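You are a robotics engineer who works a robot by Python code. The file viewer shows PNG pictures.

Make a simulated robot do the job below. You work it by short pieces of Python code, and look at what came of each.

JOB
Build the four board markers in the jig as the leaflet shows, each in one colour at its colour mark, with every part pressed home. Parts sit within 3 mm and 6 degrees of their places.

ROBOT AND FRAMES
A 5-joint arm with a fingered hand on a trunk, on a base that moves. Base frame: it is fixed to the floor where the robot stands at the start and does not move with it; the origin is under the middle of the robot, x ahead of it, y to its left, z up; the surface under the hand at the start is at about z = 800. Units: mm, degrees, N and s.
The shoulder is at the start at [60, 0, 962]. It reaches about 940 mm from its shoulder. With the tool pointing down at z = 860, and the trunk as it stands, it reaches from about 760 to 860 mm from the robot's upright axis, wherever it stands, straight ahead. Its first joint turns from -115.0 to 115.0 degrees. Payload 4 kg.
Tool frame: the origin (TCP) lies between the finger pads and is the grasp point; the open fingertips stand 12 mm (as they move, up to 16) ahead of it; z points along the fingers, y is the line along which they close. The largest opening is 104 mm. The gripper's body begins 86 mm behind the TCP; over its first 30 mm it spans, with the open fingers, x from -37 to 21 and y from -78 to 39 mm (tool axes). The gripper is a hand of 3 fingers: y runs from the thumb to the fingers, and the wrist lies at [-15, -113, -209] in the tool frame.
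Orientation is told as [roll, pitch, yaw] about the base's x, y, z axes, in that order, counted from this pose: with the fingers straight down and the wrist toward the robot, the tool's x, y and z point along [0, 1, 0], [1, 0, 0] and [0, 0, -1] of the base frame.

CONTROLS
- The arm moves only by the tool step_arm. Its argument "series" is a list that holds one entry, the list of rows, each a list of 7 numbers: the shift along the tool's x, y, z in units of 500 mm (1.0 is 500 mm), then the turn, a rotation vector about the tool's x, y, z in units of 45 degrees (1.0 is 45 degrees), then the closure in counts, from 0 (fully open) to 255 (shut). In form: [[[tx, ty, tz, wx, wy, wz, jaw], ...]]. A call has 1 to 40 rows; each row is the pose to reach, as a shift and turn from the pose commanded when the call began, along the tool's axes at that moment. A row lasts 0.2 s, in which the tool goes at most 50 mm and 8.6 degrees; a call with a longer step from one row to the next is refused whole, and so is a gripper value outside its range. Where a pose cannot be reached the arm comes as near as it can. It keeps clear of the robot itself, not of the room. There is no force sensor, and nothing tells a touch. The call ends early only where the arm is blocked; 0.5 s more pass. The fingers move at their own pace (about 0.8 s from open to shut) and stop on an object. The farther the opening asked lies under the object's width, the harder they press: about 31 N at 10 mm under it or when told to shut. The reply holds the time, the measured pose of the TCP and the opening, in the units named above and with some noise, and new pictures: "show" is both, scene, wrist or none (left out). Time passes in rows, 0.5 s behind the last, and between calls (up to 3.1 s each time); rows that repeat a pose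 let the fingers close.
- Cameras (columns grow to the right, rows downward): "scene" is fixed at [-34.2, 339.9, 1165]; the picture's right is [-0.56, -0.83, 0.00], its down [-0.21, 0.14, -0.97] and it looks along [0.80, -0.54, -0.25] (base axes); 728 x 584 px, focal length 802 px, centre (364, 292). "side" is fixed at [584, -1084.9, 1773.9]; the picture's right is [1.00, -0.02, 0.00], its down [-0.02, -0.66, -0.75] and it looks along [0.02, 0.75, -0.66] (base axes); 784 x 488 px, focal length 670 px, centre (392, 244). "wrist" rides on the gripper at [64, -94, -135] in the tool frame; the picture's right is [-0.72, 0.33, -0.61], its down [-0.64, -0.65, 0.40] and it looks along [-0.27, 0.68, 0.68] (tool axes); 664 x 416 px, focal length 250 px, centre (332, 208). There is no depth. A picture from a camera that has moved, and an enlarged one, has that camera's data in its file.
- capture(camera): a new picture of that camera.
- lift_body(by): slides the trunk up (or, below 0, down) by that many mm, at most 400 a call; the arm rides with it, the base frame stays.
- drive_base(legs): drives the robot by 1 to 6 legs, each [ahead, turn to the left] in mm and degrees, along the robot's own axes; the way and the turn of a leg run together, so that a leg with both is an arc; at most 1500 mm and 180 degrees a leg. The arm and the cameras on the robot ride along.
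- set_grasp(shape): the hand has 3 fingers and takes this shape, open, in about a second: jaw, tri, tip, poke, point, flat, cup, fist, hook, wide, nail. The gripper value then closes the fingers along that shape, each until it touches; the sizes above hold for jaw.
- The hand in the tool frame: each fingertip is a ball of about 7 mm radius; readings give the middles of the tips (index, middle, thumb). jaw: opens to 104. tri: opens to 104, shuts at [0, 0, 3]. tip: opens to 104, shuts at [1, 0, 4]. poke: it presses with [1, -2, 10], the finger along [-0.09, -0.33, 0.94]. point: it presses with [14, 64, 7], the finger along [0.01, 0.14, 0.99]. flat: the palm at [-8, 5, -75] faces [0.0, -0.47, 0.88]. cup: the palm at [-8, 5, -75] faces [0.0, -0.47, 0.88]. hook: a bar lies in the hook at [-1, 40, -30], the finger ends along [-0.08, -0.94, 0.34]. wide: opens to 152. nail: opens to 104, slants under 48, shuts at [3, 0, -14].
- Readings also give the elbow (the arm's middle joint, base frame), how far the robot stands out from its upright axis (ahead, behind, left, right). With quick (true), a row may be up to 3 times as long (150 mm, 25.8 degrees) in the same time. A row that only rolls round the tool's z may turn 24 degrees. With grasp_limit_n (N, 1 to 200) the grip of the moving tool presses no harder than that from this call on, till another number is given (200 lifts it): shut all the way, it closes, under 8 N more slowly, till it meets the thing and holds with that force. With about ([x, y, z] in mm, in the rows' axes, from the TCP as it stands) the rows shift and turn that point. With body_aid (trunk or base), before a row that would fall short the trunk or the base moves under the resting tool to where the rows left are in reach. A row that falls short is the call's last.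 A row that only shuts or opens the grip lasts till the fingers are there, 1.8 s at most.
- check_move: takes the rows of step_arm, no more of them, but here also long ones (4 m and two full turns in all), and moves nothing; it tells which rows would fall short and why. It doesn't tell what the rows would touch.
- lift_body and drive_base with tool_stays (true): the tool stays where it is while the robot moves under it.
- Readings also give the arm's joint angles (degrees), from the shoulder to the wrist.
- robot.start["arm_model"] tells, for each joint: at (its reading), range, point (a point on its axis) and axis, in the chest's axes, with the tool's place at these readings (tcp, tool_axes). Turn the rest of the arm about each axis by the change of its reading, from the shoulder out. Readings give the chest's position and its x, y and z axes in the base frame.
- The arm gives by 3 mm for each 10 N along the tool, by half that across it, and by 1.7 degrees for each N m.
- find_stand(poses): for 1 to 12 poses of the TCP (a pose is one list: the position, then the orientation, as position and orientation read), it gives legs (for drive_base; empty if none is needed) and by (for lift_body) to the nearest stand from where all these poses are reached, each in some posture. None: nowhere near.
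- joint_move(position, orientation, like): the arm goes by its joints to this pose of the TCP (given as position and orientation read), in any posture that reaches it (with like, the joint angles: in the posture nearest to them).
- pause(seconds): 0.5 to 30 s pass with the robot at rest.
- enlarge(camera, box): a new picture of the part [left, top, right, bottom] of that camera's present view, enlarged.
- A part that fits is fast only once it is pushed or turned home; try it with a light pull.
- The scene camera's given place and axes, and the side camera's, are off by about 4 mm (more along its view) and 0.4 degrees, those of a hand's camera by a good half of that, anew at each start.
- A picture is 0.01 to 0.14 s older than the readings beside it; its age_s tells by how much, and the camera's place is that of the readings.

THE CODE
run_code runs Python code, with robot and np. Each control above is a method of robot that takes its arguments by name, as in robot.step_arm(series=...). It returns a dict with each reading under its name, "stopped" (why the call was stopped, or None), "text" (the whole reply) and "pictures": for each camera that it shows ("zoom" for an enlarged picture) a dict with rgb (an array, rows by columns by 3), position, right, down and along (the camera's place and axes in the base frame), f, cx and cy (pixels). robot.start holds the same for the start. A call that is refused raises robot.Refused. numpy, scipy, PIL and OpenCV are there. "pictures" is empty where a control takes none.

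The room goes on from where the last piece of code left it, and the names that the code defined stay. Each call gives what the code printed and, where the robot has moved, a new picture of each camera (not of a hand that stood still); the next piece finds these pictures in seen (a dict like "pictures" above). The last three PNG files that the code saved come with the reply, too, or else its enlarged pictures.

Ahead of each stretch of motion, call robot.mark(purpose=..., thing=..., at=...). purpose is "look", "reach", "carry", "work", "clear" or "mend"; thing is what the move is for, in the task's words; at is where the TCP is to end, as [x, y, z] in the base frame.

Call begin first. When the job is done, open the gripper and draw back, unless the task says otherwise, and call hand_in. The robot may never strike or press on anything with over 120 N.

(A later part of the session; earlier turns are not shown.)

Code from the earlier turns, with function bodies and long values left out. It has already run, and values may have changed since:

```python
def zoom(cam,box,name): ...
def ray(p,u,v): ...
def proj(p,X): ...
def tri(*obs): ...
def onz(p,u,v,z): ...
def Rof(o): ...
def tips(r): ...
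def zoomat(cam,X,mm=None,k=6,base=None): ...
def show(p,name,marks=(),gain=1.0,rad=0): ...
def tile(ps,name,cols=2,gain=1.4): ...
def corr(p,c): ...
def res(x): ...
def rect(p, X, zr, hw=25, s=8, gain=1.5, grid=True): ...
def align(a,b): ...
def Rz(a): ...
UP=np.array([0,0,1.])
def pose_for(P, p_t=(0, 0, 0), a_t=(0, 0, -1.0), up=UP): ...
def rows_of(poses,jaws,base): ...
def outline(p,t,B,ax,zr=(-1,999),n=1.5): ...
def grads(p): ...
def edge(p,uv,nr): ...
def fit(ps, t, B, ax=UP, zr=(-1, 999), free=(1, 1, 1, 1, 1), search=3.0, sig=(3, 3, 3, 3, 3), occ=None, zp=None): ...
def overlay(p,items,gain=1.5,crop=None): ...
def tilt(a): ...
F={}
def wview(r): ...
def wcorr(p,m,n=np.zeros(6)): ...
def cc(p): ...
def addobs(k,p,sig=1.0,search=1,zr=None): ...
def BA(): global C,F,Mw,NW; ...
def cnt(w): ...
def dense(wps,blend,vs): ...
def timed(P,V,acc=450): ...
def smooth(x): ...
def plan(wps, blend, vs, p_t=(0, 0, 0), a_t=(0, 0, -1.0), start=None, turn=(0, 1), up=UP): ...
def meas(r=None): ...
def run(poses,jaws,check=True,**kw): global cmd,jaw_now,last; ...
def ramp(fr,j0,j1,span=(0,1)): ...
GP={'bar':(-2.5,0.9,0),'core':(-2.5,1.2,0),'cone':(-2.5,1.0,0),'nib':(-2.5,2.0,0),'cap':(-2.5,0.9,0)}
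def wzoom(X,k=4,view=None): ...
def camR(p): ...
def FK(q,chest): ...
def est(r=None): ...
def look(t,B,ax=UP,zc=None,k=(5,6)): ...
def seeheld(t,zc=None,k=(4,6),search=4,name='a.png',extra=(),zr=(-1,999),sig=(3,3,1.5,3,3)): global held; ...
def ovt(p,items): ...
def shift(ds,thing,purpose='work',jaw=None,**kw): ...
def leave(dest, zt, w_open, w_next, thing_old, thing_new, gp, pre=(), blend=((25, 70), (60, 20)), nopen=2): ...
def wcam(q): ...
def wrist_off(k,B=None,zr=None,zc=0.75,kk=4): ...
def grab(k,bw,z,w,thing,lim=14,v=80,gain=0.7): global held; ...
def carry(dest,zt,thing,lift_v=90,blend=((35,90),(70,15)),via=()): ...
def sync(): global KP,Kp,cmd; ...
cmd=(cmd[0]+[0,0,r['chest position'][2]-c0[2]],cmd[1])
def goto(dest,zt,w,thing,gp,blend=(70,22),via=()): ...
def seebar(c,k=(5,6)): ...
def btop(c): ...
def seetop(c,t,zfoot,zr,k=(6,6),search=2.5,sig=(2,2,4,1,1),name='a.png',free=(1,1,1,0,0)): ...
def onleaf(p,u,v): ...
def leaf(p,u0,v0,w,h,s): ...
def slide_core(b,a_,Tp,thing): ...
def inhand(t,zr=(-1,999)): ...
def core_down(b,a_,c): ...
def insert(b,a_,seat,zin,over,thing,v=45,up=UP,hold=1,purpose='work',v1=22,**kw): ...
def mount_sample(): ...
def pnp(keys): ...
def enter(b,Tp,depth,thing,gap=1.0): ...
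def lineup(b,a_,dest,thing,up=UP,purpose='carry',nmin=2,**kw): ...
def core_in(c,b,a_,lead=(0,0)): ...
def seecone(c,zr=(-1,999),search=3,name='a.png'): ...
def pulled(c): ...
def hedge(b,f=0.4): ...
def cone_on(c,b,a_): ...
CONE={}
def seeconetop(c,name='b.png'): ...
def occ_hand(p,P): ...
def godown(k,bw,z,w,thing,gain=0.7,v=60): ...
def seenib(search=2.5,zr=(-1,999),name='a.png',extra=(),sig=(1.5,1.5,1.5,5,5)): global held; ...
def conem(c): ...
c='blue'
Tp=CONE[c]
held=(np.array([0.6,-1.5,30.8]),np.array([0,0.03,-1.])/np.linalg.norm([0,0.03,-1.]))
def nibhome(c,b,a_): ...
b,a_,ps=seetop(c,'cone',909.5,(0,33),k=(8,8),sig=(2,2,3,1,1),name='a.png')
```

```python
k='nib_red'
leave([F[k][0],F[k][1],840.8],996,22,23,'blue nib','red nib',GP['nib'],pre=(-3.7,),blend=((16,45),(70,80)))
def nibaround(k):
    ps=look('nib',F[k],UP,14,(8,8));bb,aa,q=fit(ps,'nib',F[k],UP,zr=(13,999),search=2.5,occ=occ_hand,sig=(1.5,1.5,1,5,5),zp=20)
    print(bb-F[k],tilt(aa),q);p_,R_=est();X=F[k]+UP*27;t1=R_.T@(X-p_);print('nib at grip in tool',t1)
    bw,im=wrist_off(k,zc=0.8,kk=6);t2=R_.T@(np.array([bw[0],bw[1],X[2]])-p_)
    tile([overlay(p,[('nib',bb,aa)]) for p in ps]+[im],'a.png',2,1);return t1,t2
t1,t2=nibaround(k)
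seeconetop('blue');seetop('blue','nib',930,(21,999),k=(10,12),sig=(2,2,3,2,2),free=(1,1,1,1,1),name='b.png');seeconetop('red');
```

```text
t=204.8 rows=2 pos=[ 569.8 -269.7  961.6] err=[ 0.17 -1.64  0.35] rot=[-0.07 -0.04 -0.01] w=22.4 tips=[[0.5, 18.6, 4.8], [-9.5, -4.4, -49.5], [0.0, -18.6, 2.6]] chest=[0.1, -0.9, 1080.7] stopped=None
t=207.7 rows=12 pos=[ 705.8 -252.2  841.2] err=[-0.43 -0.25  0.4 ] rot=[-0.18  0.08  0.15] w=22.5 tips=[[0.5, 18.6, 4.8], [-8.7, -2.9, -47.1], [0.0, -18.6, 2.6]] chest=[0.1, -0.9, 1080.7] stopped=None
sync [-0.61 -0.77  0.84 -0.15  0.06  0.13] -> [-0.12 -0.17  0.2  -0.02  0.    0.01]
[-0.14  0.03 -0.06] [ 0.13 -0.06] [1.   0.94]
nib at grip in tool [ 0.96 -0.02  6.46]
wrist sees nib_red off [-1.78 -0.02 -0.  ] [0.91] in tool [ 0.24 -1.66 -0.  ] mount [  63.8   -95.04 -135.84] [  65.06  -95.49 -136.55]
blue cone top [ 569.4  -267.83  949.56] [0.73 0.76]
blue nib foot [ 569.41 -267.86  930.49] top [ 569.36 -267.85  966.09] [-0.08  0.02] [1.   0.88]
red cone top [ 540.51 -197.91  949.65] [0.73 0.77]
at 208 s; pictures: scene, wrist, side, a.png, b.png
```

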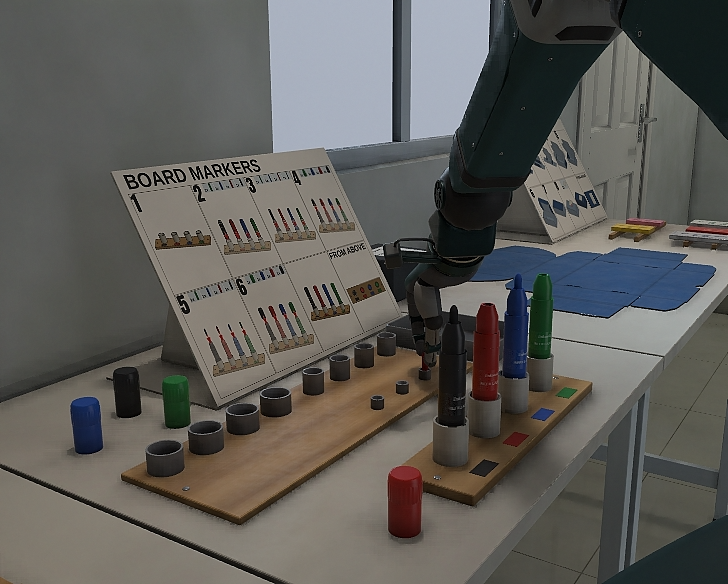

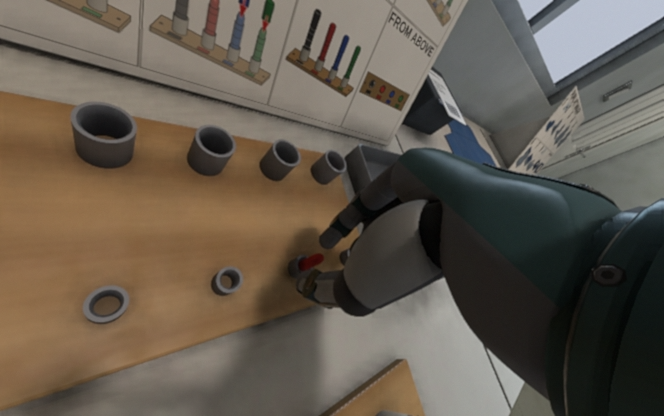

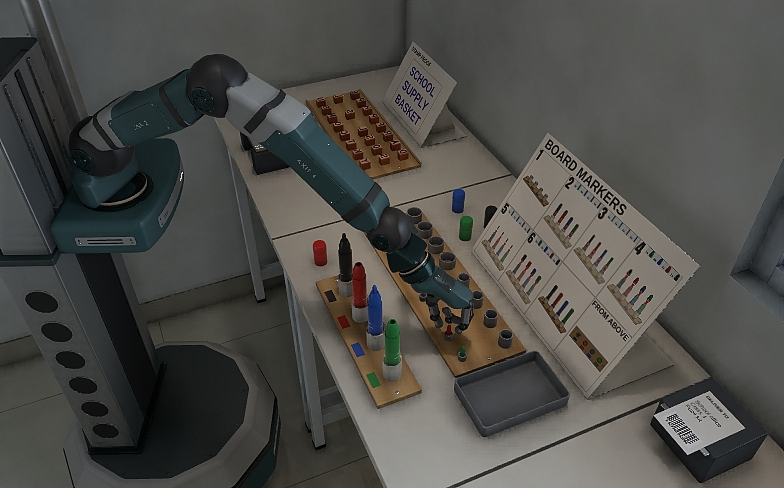

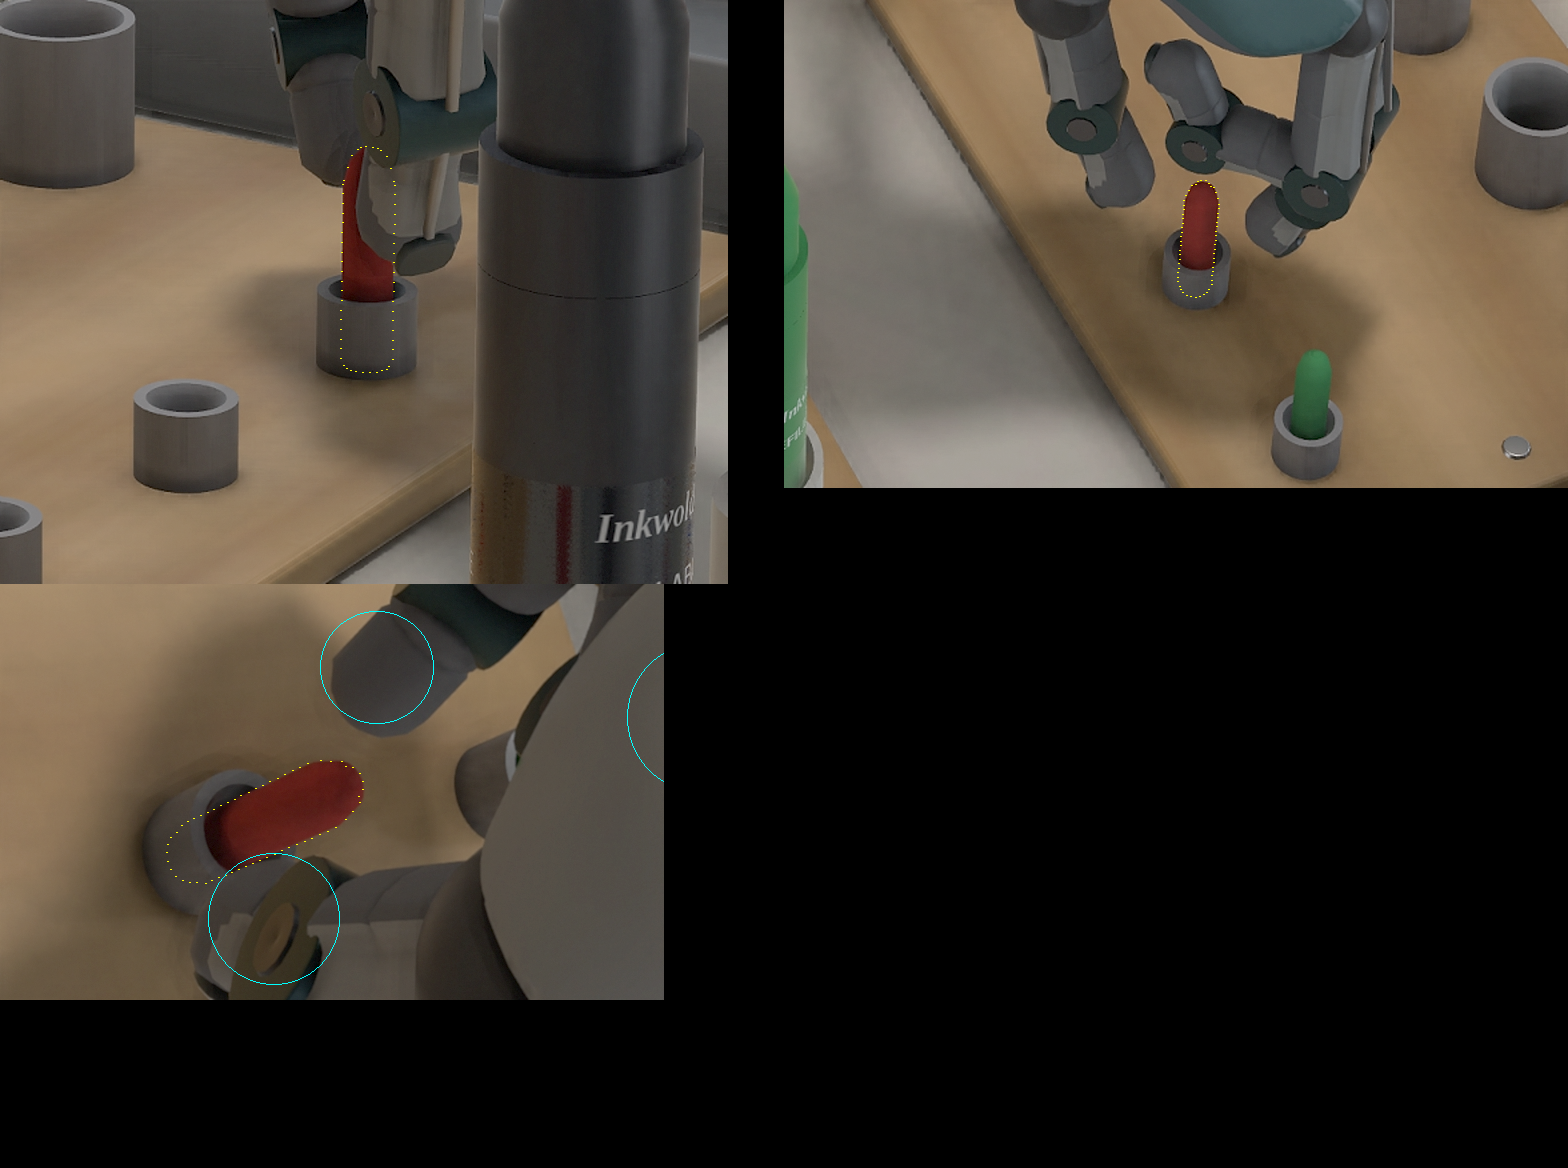

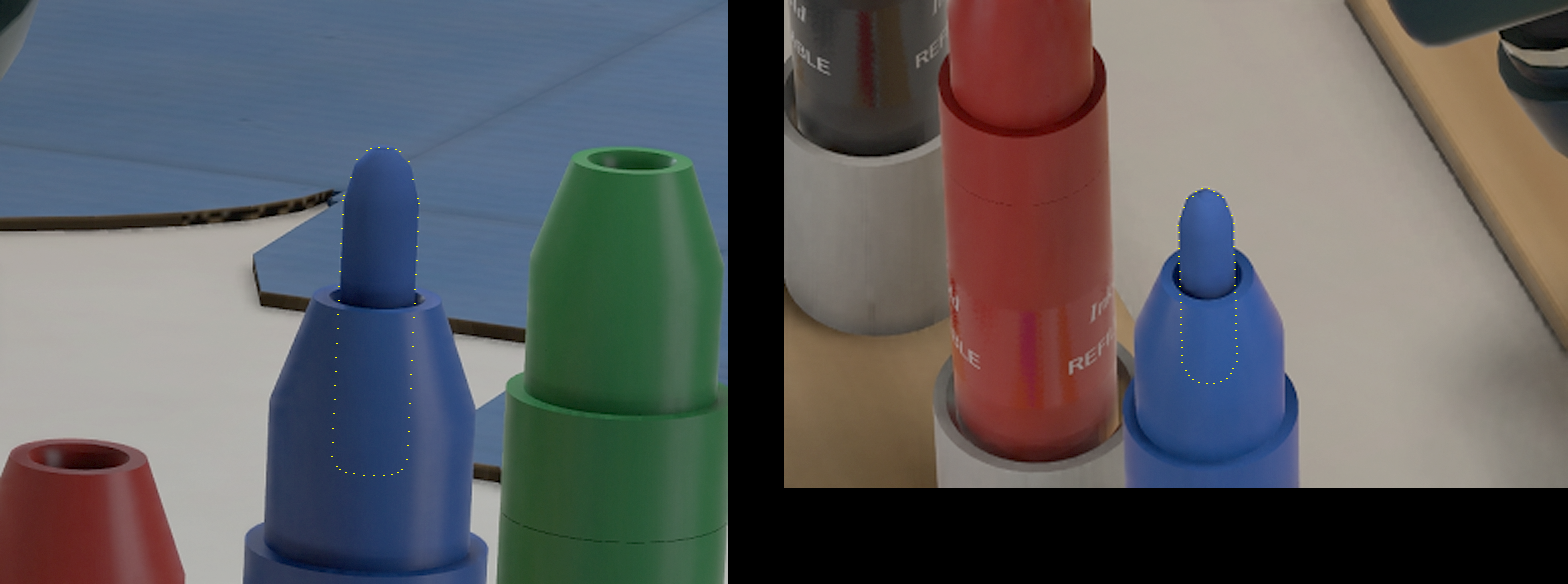

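```python
def pinch(k,t1,t2):
    global held
    th=k.split('_')[1]+' nib';p_,R_=est()
    dx=0.5*(t1[0]+t2[0]+0.7)-0.0;dy=0.5*(t1[1]+t2[1]+1.4);dz=4.2-t1[2];dz=dz+0.3*(p_[2]-cmd[0][2]);print(dx,dy,dz)
    P=(cmd[0]+R_@[dx,dy,0]+[0,0,dz],cmd[1]);robot.mark(purpose='reach',thing=th,at=[float(x) for x in P[0]])
    run([P,P],[cnt(17),cnt(1)],grasp_limit_n=8)
    p_,R_=est();held=(R_.T@(F[k]-p_),R_.T@UP);print('held',held)
    return seenib(zr=(13,999))
b,a_,ps=pinch(k,t1,t2)
```

```text
0.9602169814631513 -0.143202370477152 -2.0670442385186742
t=209.3 rows=2 pos=[ 705.7 -251.4  839.5] err=[-0.64 -0.23  0.57] rot=[-0.16  0.07  0.14] w=4.3 tips=[[1.9, 7.4, 3.3], [-8.7, -2.8, -51.8], [1.1, -9.9, 3.0]] chest=[0.2, -0.9, 1080.7] stopped=None
held (array([ 0.66,  0.18, 31.6 ]), array([-0.,  0., -1.]))
nib foot [ 704.76 -251.6   808.53] tilt [1. 1.] q [1.   0.78] moved in hand [-1.19  0.23  0.35] [1. 1.]
in tool [ 0.42 -1.01 31.25] [-1.15 -0.55] at grip [ 0.98 -0.75  3.51]
at 209 s; pictures: scene, wrist, side, a.png
```

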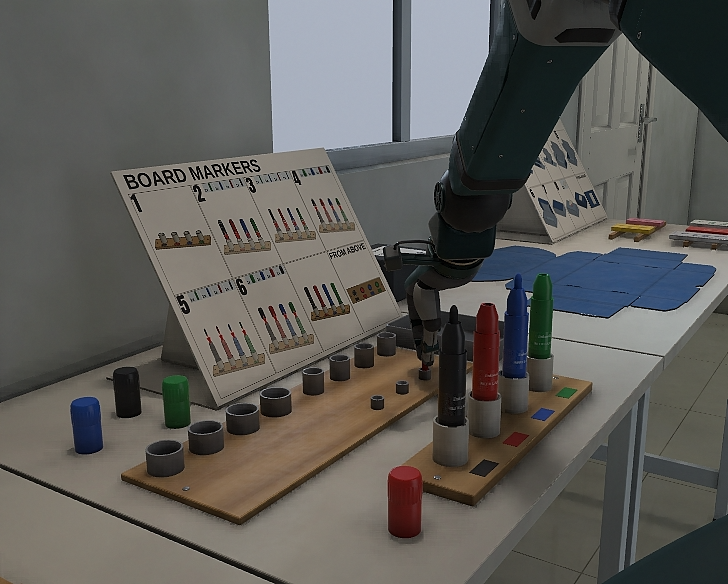

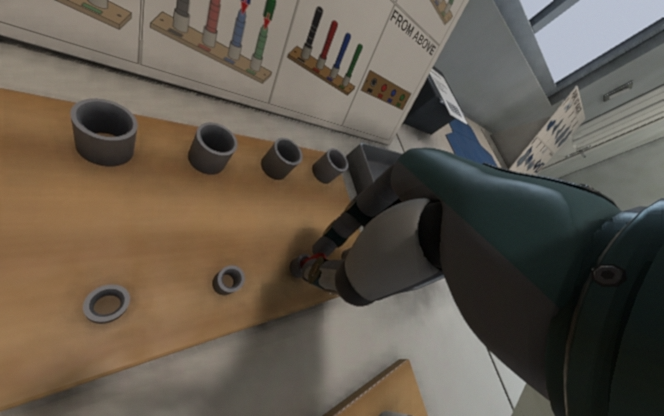

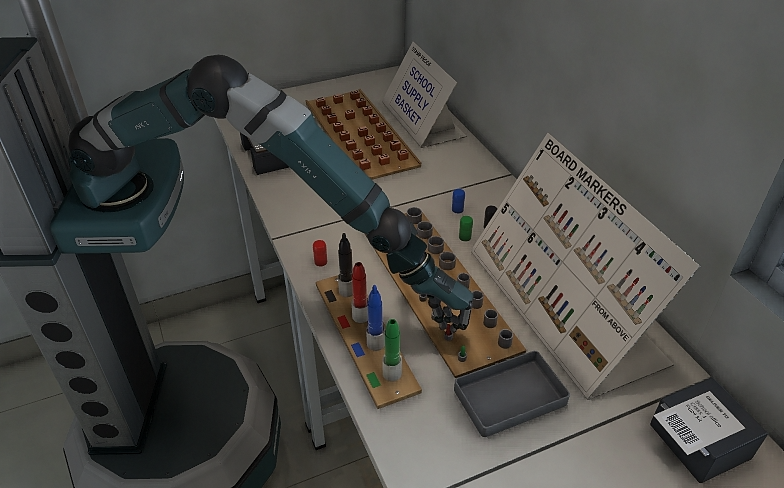

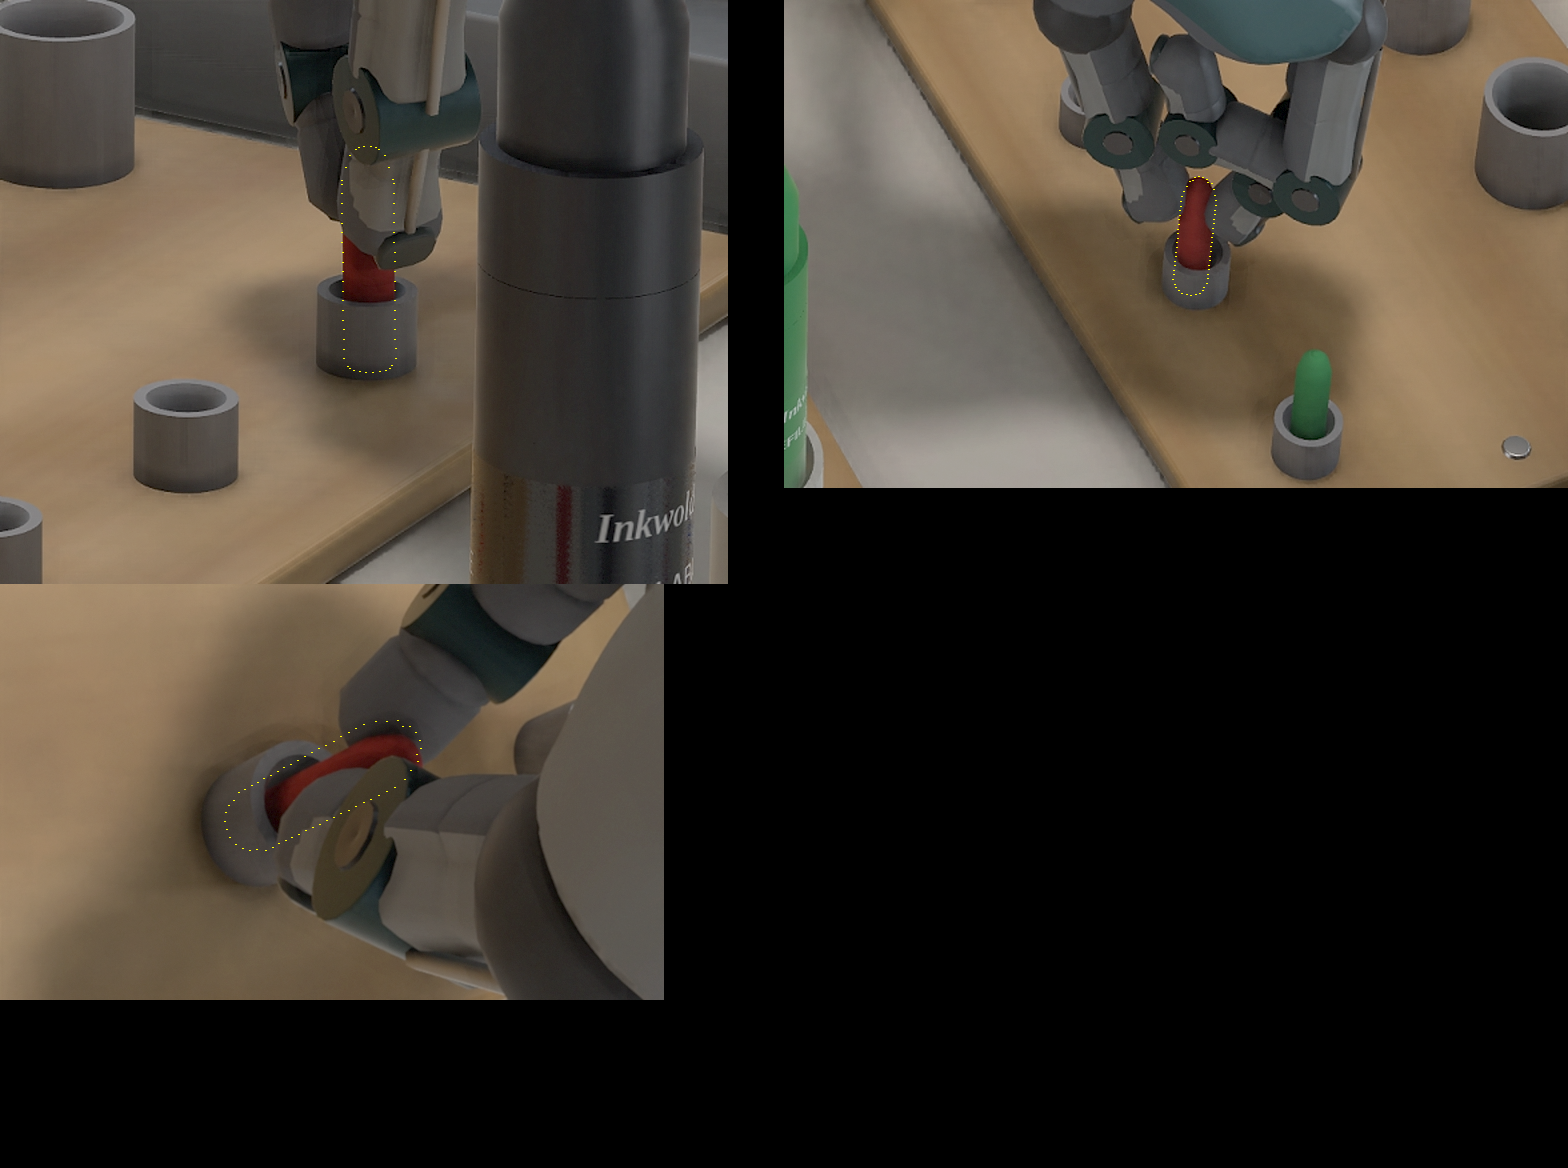

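```python
c='red';Tp=CONE[c]
held=(np.array([0.7,-1.6,31.0]),np.array([0,0.03,-1.])/np.linalg.norm([0,0.03,-1.]))
carry(CONE[c]+[0,0,5.0],974,'red nib',lift_v=160,blend=((105,65),(45,13)))
b,a_,ps=seenib(extra=[conem(c)]);print('off',b-Tp)
```

```text
t=211.9 rows=11 pos=[ 542.  -200.2  985.4] err=[ 1.16 -1.38 -0.28] rot=[-0.04  0.15  0.03] w=2.4 tips=[[1.2, 8.2, 3.6], [-8.6, -1.7, -57.6], [1.1, -9.9, 3.0]] chest=[0.2, -0.9, 1080.7] stopped=None
sync [ 1.09 -1.72 -0.44 -0.03  0.2   0.06] -> [ 0.24 -0.36 -0.07  0.    0.02  0.01]
nib foot [ 541.08 -200.32  954.48] tilt [ 1.38 -0.29] q [0.94 0.91] moved in hand [-0.42 -0.68  0.27] [ 1.18 -0.33]
in tool [-0.09 -1.7  30.73] [-0.18 -2.93] at grip [-0.   -0.31  3.54]
off [ 0.56 -2.41  4.83]
at 212 s; pictures: scene, wrist, side, a.png
```

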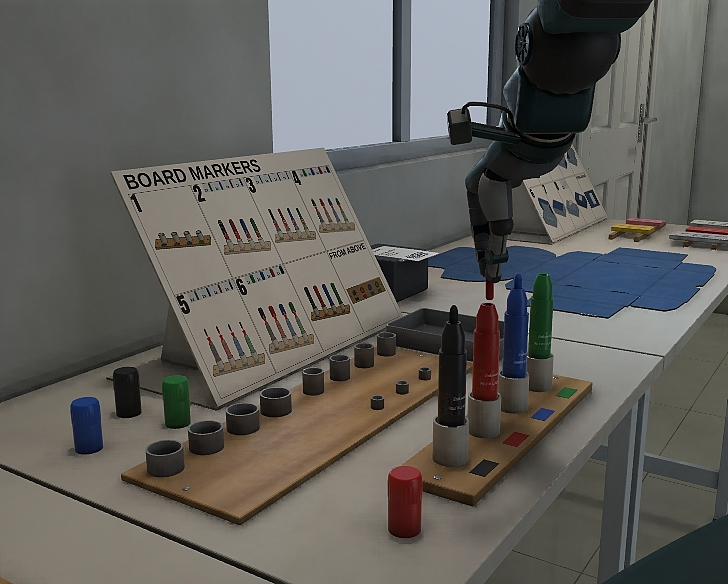

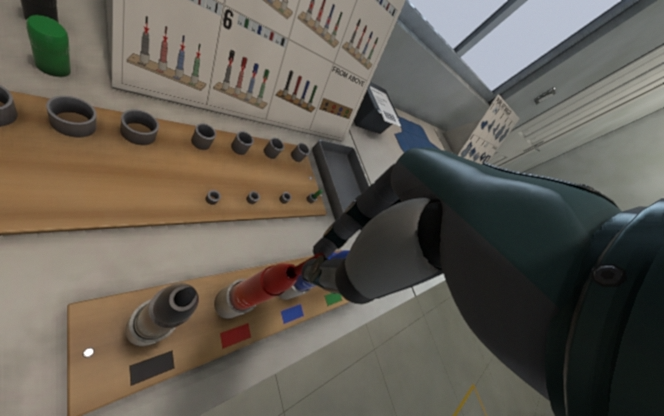

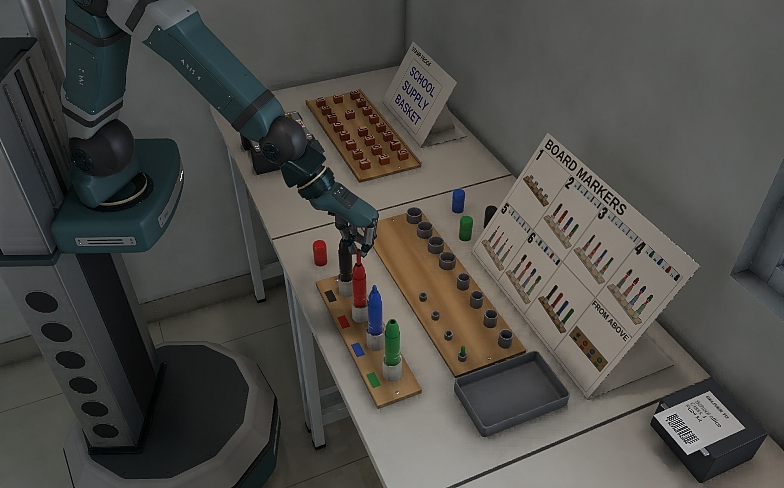

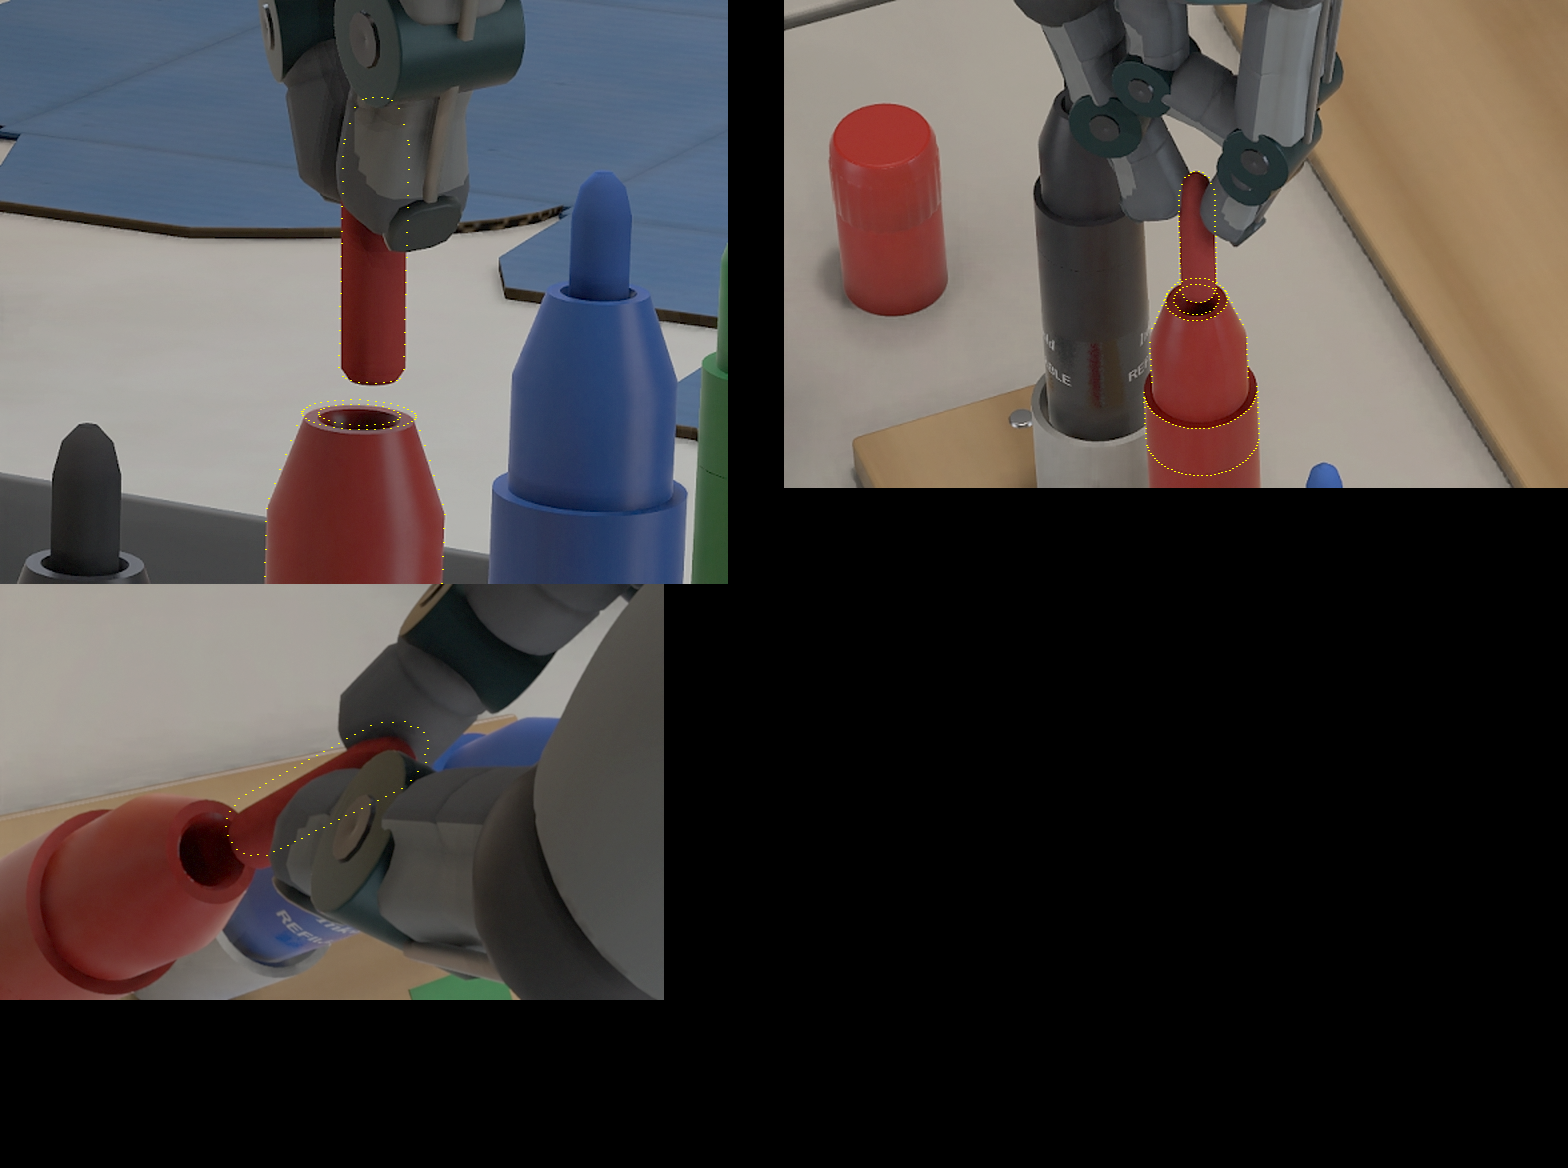

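```python
lineup(hedge(b,0.3),a_,Tp+[0,0,2.5],'red nib')
b,a_,ps=seenib(extra=[conem(c)],name='c.png');print('off',b-Tp)
if np.linalg.norm((b-Tp)[:2])<1.1: nibhome(c,b,a_)
```

```text
t=212.8 rows=2 pos=[ 540.7 -197.5  984.1] err=[ 0.68 -0.48  0.82] rot=[-0.13 -0.08  0.07] w=2.4 tips=[[1.2, 8.2, 3.6], [-8.6, -1.7, -57.6], [1.1, -9.9, 3.0]] chest=[0.1, -0.8, 1080.7] stopped=None
nib foot [ 539.38 -197.97  952.67] tilt [ 0.2  -0.13] q [0.94 0.96] moved in hand [-1.27  0.22 -0.81] [ 0.5  -0.25]
in tool [-0.41 -2.99 31.47] [-0.16 -3.49] at grip [-0.33 -1.29  3.55]
off [-1.13 -0.06  3.02]
at 213 s; pictures: scene, wrist, side, c.png
```

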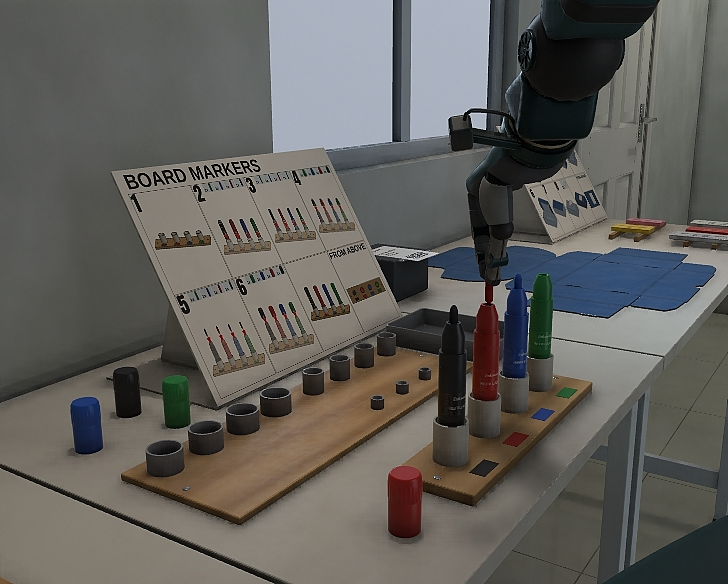

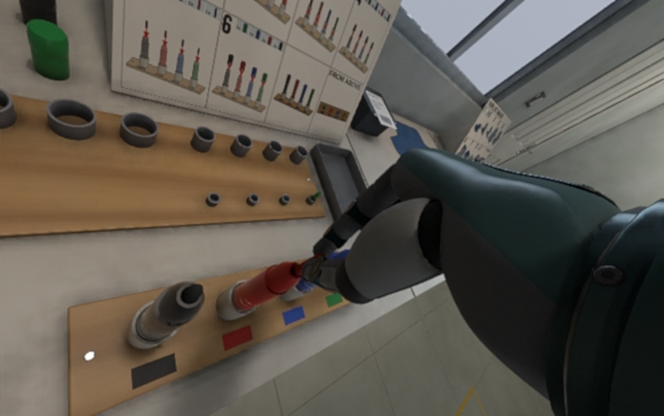

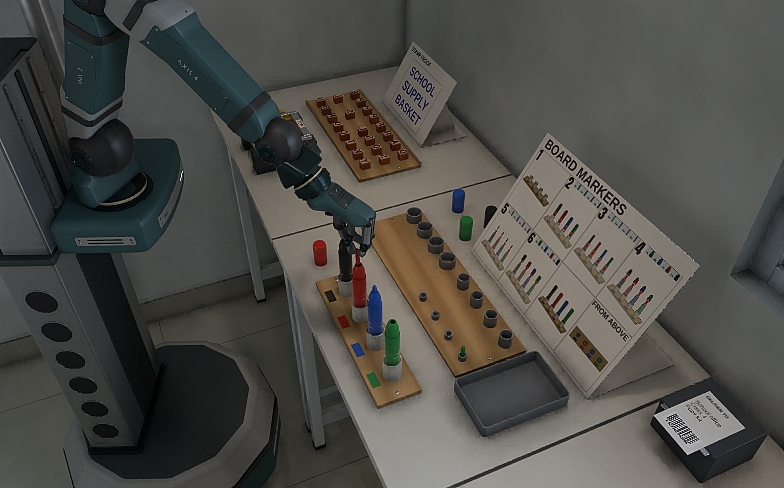

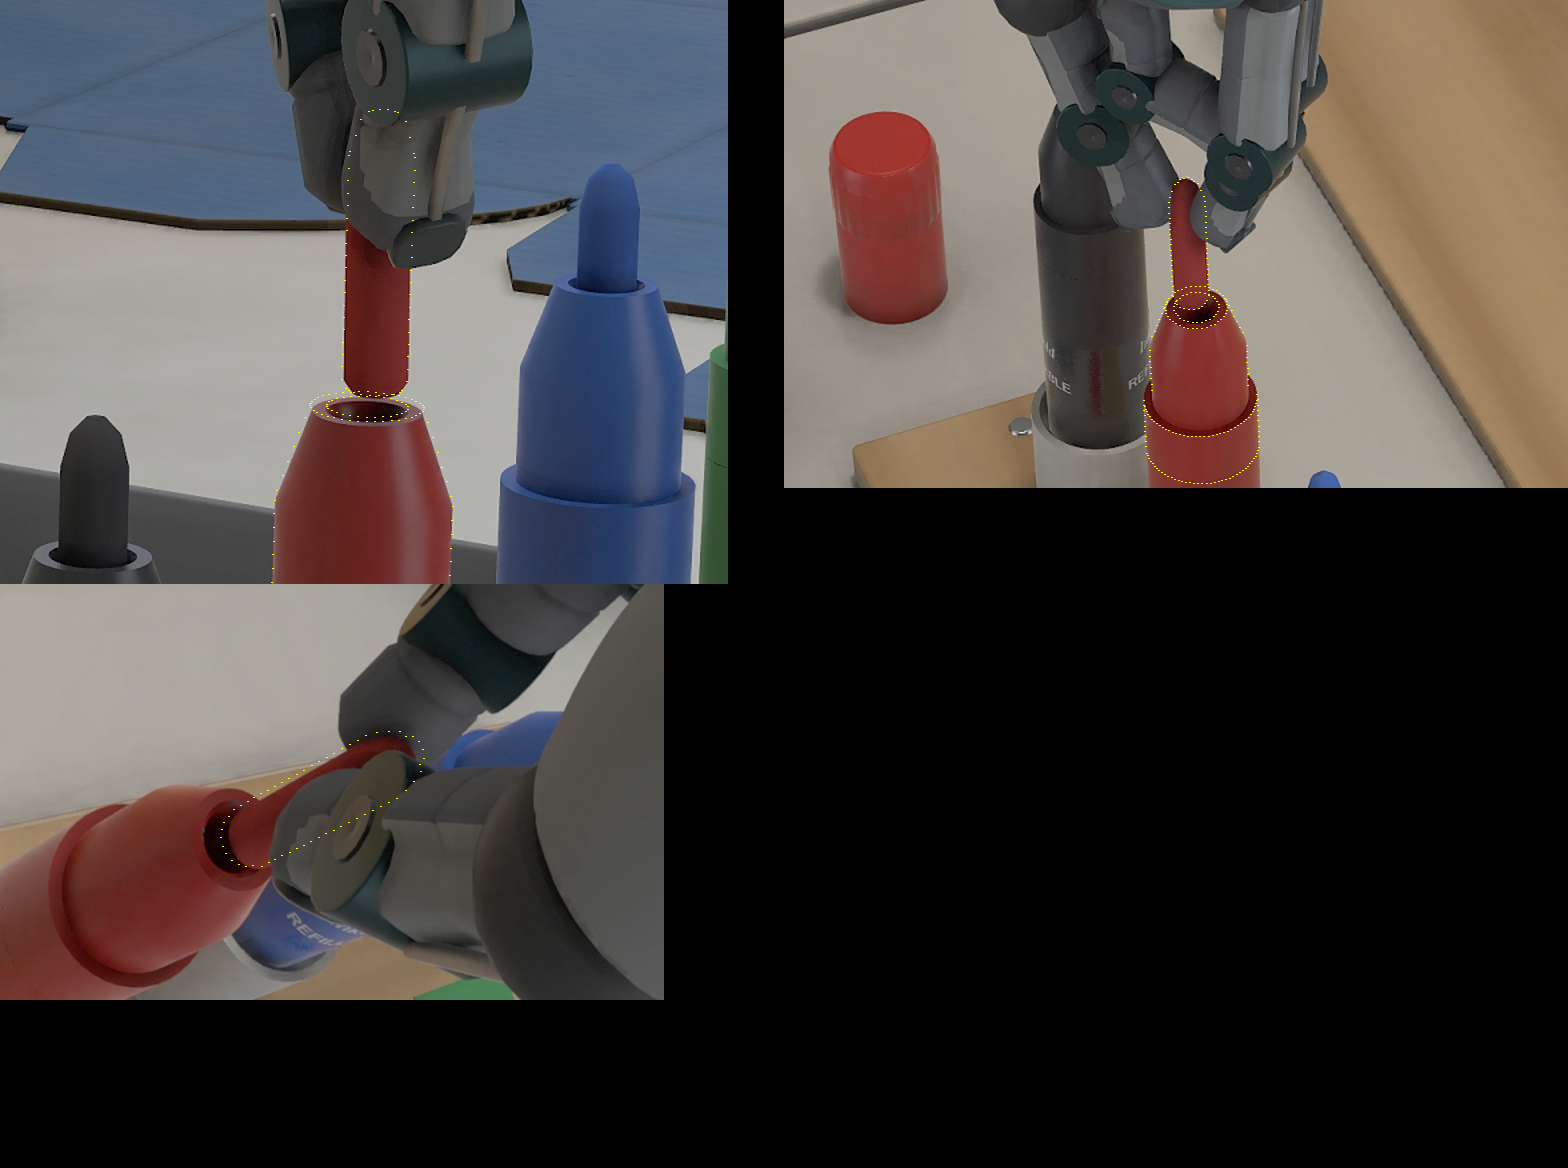

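```python
nibhome(c,b,a_)
shift([4.5,9.5],'red nib')
b,a_,ps=seetop(c,'cone',909.5,(0,33),k=(8,8),sig=(2,2,3,1,1),name='c.png')
```

```text
t=213.6 rows=3 pos=[ 540.3 -198.   973.7] err=[-0.86 -0.87  1.59] rot=[ 0.04  0.21 -0.02] w=2.4 tips=[[1.2, 8.2, 3.6], [-8.6, -1.7, -57.6], [1.1, -9.9, 3.0]] chest=[0.2, -0.9, 1080.7] stopped=None
nib foot [ 539.83 -197.38  941.71] tilt [ 0.39 -0.57] q [0.89 0.78] moved in hand [ 0.55  0.41 -0.3 ] [ 0.1 -0.4]
in tool [ 0.2  -2.67 31.79] [ 0.17 -3.75] at grip [ 0.11 -0.82  3.56]
dz -10.367170237347693
t=214.7 rows=4 pos=[ 539.3 -198.7  960.5] err=[-2.13 -1.36  3.76] rot=[-0.31 -0.07 -0.03] w=2.6 tips=[[1.2, 8.2, 3.6], [-8.6, -1.7, -57.6], [1.1, -9.9, 3.0]] chest=[-0.4, -0.7, 1080.8] stopped=None
[ 539.65 -199.27  960.68]
t=215.4 rows=2 pos=[ 540.1 -199.8  965.9] err=[-1.33 -2.46 -0.34] rot=[-0.19  0.2  -0.03] w=2.3 tips=[[1.2, 8.2, 3.6], [-8.6, -1.7, -57.6], [1.1, -9.9, 3.0]] chest=[-0.0, -0.8, 1080.6] stopped=None
red cone foot [ 539.69 -197.94  911.47] top [ 539.69 -197.94  954.47] [-0.  0.] [0.88 0.81]
at 215 s; pictures: scene, wrist, side, b.png, a.png, c.png
```

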